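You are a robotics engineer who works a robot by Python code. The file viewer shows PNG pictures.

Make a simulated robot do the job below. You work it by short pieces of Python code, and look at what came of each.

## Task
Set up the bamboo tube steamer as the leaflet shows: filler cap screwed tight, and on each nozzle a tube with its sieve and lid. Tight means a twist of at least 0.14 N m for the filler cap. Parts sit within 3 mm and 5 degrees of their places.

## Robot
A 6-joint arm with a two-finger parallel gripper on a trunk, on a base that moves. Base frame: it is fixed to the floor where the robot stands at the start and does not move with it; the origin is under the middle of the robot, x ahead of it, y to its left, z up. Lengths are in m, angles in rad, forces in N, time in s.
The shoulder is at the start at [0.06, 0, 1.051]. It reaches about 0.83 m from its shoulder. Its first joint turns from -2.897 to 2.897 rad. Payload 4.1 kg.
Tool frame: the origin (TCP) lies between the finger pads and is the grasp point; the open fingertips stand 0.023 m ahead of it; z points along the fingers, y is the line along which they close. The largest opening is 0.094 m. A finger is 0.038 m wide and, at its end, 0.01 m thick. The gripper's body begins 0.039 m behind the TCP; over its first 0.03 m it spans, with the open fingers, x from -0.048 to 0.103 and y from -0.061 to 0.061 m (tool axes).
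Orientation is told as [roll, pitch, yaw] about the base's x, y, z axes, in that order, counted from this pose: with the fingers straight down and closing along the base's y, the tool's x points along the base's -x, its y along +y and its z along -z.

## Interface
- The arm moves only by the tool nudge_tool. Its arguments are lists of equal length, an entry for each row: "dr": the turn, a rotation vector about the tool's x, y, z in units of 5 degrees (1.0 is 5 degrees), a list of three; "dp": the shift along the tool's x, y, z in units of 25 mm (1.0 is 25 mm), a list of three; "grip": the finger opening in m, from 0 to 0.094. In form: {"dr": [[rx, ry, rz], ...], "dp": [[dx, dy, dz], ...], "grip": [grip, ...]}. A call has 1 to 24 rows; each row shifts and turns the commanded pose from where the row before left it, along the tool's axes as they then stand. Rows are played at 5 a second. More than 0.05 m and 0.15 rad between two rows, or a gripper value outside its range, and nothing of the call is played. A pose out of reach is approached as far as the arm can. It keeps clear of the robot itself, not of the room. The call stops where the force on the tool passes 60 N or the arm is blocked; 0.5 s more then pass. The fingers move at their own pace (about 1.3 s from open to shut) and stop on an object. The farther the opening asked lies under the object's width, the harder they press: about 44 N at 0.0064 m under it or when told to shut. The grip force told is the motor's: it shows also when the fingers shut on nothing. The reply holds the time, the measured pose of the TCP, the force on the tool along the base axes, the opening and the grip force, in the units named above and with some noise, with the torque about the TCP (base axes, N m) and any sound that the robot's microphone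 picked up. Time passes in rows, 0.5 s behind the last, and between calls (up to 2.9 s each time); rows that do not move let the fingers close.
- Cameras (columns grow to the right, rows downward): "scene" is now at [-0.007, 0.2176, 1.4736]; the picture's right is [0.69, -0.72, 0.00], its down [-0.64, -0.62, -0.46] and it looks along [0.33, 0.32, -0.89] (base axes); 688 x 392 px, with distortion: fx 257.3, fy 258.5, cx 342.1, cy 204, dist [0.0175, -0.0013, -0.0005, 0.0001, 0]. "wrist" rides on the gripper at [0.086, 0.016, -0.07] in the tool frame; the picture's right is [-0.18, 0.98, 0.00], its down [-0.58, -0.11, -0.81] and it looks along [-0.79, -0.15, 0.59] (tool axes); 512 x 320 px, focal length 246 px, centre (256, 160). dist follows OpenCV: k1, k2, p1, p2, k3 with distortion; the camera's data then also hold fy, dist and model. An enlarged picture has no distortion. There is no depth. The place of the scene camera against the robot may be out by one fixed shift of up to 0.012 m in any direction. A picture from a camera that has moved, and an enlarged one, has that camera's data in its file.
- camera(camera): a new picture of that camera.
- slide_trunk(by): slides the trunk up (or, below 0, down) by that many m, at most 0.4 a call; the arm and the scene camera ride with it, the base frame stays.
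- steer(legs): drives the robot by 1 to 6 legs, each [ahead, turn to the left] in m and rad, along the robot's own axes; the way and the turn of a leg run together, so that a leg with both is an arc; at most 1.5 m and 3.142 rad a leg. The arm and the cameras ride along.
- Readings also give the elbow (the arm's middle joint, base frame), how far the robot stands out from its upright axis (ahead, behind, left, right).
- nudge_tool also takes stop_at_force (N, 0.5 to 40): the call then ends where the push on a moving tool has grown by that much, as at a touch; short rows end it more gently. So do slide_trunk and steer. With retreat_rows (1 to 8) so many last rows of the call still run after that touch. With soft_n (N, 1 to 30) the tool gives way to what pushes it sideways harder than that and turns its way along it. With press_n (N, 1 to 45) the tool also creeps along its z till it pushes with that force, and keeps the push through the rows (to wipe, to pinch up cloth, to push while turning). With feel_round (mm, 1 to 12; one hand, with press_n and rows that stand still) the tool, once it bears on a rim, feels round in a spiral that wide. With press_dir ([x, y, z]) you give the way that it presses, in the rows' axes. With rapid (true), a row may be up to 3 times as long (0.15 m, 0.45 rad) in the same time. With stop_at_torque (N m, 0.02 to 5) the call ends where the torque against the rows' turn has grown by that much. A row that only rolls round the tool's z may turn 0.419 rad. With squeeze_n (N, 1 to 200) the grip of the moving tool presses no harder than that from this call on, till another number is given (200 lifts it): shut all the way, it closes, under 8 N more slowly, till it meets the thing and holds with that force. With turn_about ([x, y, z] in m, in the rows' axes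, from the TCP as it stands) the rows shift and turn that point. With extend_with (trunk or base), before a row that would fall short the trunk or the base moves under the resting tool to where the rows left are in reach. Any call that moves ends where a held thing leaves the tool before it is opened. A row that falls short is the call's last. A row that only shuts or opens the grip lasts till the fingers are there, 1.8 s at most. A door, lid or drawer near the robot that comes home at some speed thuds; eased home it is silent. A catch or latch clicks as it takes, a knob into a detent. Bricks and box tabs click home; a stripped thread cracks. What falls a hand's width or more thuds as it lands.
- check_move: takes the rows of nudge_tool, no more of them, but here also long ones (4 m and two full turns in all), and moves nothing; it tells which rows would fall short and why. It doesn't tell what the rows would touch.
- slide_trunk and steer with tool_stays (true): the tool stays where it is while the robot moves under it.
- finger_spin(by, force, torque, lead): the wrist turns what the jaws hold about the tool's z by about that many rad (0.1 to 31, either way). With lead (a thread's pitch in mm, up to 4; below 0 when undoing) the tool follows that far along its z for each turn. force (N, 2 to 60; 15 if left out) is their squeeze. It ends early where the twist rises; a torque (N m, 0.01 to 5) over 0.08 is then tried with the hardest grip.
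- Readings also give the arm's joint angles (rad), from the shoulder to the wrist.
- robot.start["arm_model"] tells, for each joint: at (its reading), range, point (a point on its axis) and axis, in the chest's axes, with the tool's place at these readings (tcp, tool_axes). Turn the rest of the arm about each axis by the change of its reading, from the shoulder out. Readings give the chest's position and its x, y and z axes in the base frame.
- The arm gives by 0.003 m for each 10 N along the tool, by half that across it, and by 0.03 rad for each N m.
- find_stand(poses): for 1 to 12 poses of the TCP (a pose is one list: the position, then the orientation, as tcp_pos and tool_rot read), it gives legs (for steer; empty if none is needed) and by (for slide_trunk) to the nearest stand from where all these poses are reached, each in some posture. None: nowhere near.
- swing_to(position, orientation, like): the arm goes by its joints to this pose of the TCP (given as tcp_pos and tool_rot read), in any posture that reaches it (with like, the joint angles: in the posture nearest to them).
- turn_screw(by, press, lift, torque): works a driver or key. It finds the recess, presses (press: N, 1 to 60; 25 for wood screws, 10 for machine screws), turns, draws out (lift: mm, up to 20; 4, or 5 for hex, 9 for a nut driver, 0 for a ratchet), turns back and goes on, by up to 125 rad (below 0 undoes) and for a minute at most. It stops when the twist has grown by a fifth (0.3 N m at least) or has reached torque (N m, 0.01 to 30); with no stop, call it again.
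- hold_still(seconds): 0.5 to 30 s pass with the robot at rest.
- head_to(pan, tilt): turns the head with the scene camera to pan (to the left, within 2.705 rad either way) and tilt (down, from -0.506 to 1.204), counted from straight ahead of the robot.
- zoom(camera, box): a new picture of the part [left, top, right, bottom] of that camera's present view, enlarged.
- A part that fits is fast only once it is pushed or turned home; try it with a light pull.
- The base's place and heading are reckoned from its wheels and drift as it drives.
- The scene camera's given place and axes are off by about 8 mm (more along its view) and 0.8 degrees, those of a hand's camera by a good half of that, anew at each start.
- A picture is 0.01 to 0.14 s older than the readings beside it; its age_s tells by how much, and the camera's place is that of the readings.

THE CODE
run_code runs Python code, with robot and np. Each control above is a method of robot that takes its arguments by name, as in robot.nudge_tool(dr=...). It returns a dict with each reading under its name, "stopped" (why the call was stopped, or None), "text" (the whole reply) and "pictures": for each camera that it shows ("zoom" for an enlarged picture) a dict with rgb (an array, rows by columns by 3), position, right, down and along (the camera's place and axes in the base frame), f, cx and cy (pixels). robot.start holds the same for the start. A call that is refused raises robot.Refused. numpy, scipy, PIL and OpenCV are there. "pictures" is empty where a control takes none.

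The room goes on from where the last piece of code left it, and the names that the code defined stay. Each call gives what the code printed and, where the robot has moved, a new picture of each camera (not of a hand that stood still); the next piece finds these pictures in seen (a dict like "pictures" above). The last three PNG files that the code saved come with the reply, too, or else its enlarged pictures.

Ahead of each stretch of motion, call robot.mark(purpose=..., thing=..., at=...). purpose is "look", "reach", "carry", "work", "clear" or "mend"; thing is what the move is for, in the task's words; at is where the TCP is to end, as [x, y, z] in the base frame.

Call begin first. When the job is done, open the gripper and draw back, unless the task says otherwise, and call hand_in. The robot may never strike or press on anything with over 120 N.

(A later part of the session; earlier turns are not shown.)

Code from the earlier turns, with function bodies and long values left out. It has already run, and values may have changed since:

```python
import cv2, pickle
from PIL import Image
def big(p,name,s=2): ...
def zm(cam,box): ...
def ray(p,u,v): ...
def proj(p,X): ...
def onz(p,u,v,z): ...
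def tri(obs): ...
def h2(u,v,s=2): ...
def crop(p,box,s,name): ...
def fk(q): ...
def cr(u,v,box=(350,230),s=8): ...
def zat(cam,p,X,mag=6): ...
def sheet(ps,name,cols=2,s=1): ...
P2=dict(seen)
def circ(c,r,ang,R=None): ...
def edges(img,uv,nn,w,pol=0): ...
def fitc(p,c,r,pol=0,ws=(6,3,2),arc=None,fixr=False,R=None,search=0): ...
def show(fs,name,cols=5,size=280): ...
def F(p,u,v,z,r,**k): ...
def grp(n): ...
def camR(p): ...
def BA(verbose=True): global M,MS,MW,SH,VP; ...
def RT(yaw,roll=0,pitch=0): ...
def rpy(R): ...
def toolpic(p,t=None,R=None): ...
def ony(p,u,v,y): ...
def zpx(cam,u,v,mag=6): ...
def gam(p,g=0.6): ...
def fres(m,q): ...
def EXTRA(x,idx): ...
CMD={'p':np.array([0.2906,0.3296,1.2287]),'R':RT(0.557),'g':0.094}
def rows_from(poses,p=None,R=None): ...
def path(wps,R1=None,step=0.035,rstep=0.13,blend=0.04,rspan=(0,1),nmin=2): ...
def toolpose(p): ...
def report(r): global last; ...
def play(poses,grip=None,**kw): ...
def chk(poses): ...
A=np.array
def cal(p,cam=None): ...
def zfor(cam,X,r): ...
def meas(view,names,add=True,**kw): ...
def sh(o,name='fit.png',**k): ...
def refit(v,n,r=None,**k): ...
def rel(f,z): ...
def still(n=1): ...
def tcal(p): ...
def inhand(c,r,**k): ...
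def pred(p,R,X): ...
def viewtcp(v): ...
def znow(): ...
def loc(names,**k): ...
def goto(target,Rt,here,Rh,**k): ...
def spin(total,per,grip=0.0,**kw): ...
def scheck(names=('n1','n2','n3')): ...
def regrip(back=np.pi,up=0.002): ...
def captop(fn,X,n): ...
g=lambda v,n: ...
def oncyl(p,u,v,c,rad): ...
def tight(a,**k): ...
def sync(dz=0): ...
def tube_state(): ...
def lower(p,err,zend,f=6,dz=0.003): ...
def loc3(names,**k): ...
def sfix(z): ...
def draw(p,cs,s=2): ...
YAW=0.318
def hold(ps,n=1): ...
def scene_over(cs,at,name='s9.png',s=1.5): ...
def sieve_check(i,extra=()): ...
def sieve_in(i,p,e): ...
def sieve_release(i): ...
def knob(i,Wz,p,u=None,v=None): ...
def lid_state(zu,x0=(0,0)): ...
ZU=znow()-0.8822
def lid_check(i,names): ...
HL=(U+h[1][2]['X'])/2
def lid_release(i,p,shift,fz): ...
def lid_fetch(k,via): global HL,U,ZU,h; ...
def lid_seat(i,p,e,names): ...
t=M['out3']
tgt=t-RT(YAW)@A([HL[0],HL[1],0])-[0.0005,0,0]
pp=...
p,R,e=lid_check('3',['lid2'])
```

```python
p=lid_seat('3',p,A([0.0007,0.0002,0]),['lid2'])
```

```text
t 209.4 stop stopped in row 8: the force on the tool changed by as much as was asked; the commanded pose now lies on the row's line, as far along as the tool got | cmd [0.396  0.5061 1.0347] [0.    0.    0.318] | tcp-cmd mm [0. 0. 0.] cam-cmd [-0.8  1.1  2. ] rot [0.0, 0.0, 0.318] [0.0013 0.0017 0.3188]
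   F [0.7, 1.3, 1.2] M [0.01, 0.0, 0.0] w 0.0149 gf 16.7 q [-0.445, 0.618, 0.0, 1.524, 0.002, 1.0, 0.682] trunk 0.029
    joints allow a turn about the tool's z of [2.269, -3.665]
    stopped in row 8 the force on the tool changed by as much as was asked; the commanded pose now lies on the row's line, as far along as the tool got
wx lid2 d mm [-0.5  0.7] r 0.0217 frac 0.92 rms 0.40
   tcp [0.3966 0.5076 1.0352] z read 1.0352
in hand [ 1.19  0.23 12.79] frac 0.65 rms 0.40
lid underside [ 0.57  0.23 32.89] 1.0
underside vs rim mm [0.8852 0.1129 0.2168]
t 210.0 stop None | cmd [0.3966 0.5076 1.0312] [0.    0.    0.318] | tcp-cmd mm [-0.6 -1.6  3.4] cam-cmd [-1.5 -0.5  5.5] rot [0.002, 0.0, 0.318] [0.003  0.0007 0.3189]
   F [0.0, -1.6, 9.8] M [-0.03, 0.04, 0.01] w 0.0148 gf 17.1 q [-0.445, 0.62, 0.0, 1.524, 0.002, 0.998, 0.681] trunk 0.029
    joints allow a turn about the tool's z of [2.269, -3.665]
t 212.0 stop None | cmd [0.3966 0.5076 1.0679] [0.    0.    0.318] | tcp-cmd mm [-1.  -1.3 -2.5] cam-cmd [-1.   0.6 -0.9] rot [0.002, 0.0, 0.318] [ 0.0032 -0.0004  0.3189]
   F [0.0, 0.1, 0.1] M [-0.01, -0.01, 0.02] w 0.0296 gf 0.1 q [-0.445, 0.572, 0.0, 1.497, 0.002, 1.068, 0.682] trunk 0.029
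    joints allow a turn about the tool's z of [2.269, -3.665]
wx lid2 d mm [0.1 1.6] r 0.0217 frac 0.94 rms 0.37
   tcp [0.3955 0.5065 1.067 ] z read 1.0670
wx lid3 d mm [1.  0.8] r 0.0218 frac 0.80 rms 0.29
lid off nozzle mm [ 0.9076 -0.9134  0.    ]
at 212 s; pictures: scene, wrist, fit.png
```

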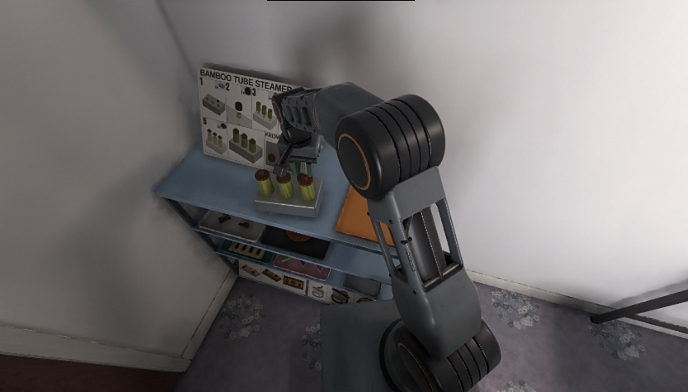

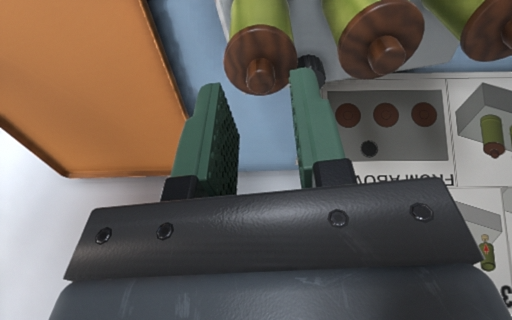

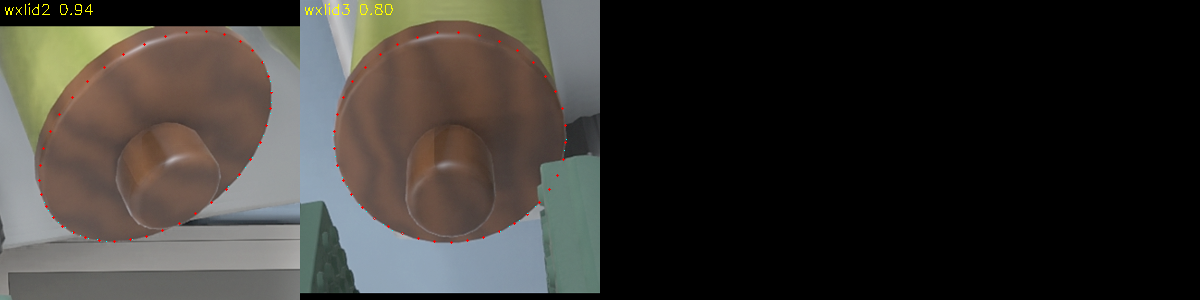

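```python
robot.mark(purpose='clear',thing='steamer',at=[0.34,0.37,1.19])
r=play(hold(path([[0.392,0.497,1.11],[0.34,0.37,1.19]],RT(0.9),step=0.035,rspan=(0.2,1))),0.094)
sc=robot.camera(camera='scene')['pictures']['scene'];wr=robot.camera(camera='wrist')['pictures']['wrist']
Sz=zat('scene',cal(sc,'scene'),M['n2']+[0,0,0.02]);c=sfix(Sz)
cs=[]
for i in '123':
    n=M['n'+i];cs+=[([n[0],n[1],0.9323],0.0204),([n[0],n[1],1.0067],0.0217),([n[0],n[1],1.0222],0.0078)]
    f=fitc(c,[n[0],n[1],1.0021],0.0217,arc=(110,250),fixr=True,ws=(3,2));fb=fitc(c,[n[0],n[1],0.9323],0.0204,arc=(120,240),fixr=True,ws=(3,2))
    print(i,'lid off mm',(f['c']-n)[:2]*1e3,round(f['frac'],2),'tube foot off mm',(fb['c']-n)[:2]*1e3,round(fb['frac'],2))
Image.fromarray(draw(c,cs)).save('f1.png')
big(zat('wrist',cal(wr,'wrist'),[0.39,0.565,0.97],2.2),'f2.png')
a=cv2.resize(P2['scene']['rgb'][50:300,140:450],None,fx=2.2,fy=2.2,interpolation=cv2.INTER_CUBIC);b=cv2.resize(sc['rgb'][50:300,140:450],None,fx=2.2,fy=2.2,interpolation=cv2.INTER_CUBIC);sheet([a,b],'f3.png')
```

```text
t 214.2 stop None | cmd [0.34 0.37 1.19] [0.  0.  0.9] | tcp-cmd mm [-2.4 -1.7 -2.8] cam-cmd [ 0.4 -1.5 -1. ] rot [0.001, 0.004, 0.902] [0.0022 0.006  0.9014]
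   F [0.0, -0.4, -0.7] M [-0.01, -0.01, 0.0] w 0.094 gf 0.1 q [-0.37, 0.007, 0.0, 1.902, 0.003, 1.237, 0.023] trunk 0.029
    joints allow a turn about the tool's z of [2.967, -2.967]
1 lid off mm [ 1.6187 -0.042 ] 1.0 tube foot off mm [ 0.977  -0.0477] 0.98
2 lid off mm [ 0.8837 -0.1985] 1.0 tube foot off mm [ 0.433  -0.1063] 1.0
3 lid off mm [ 0.863  -1.0825] 0.98 tube foot off mm [ 0.494  -0.1109] 1.0
at 214 s; pictures: scene, wrist, f1.png, f2.png, f3.png
```

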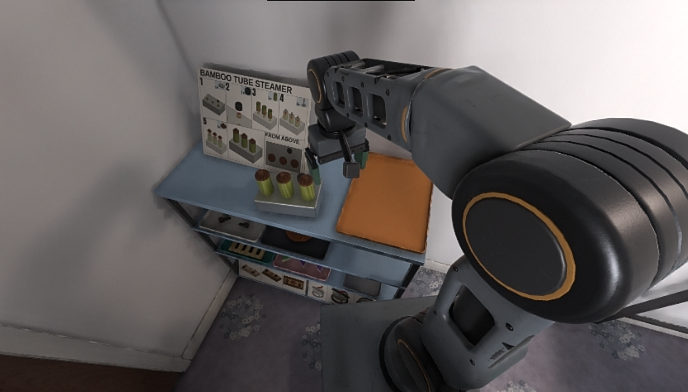

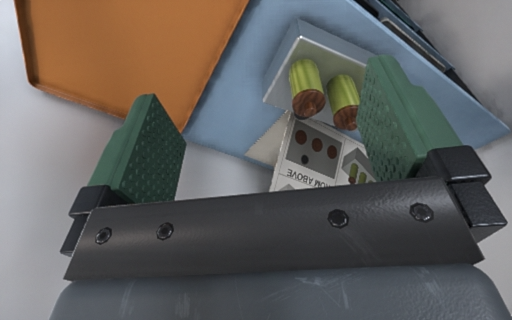

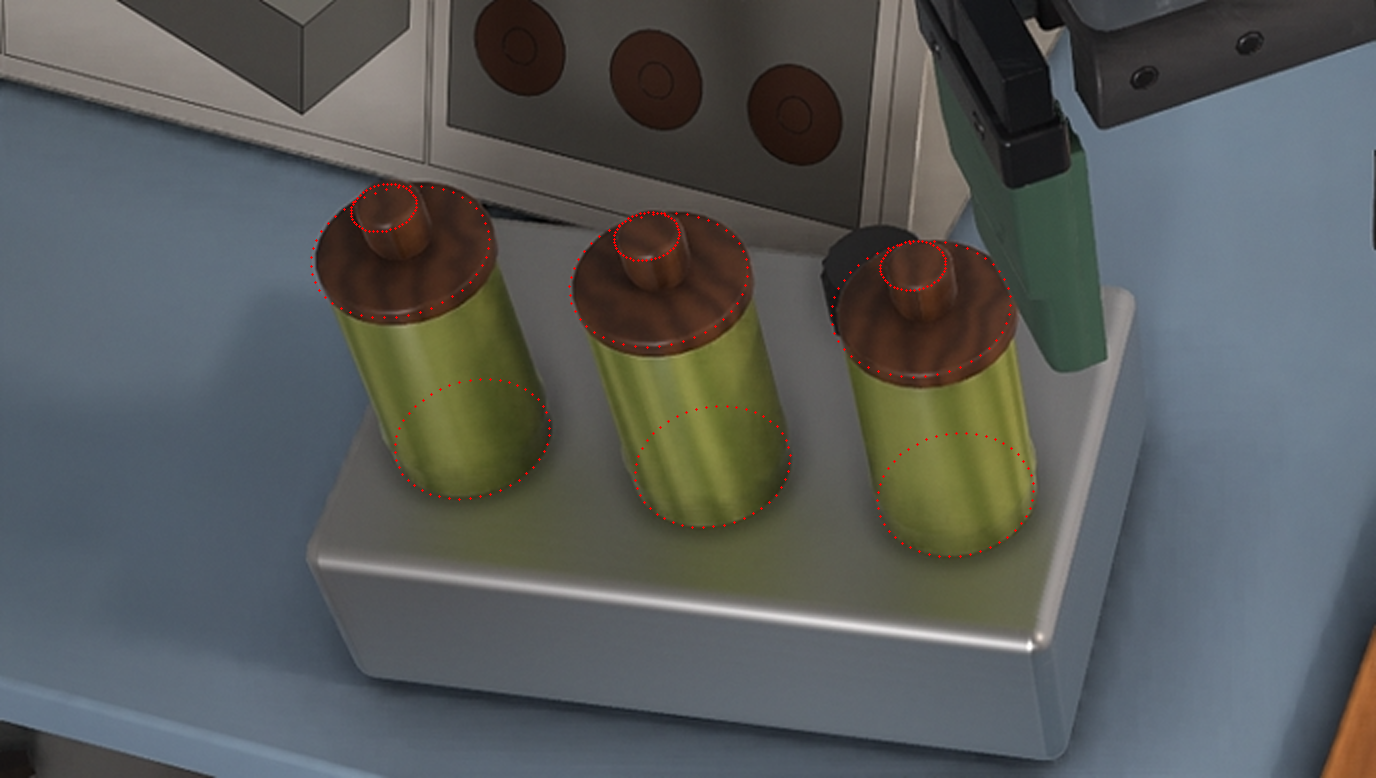

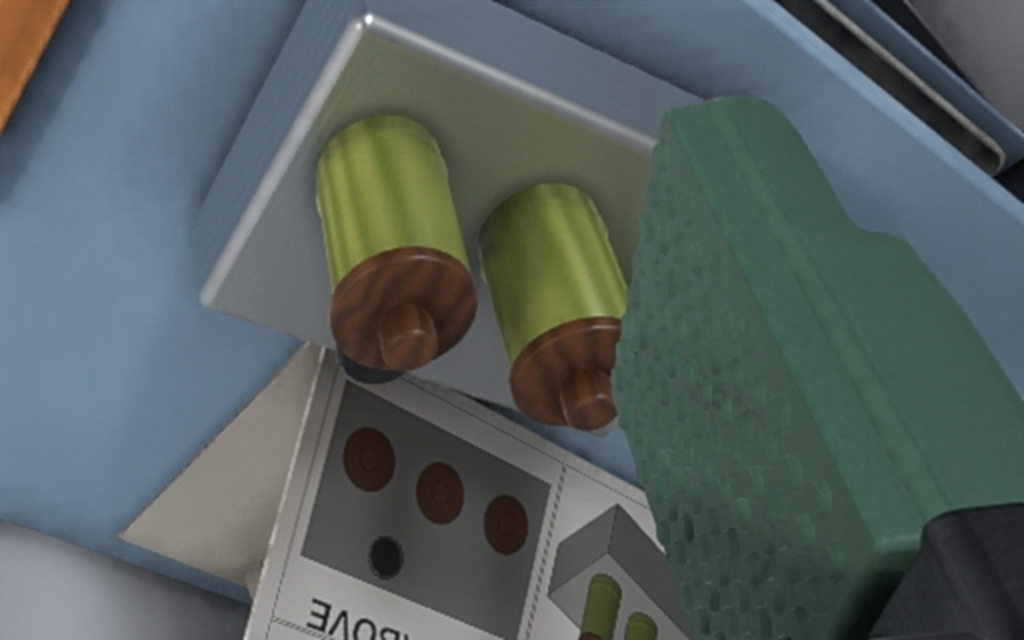

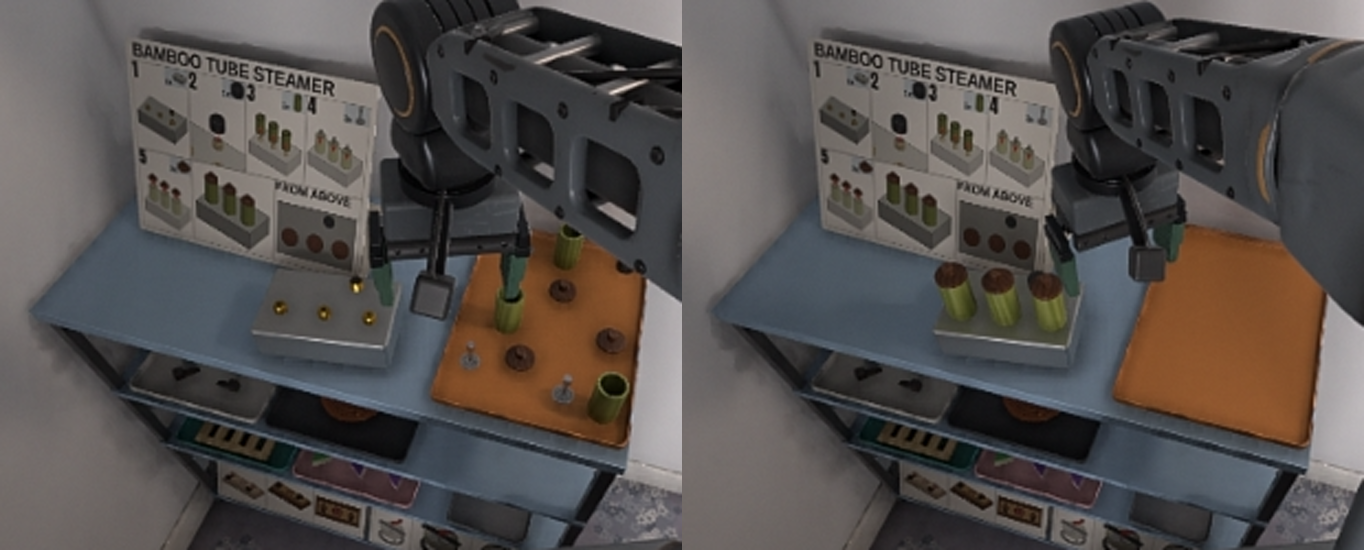

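Request:
hand_in()

```text
Handed in.
```

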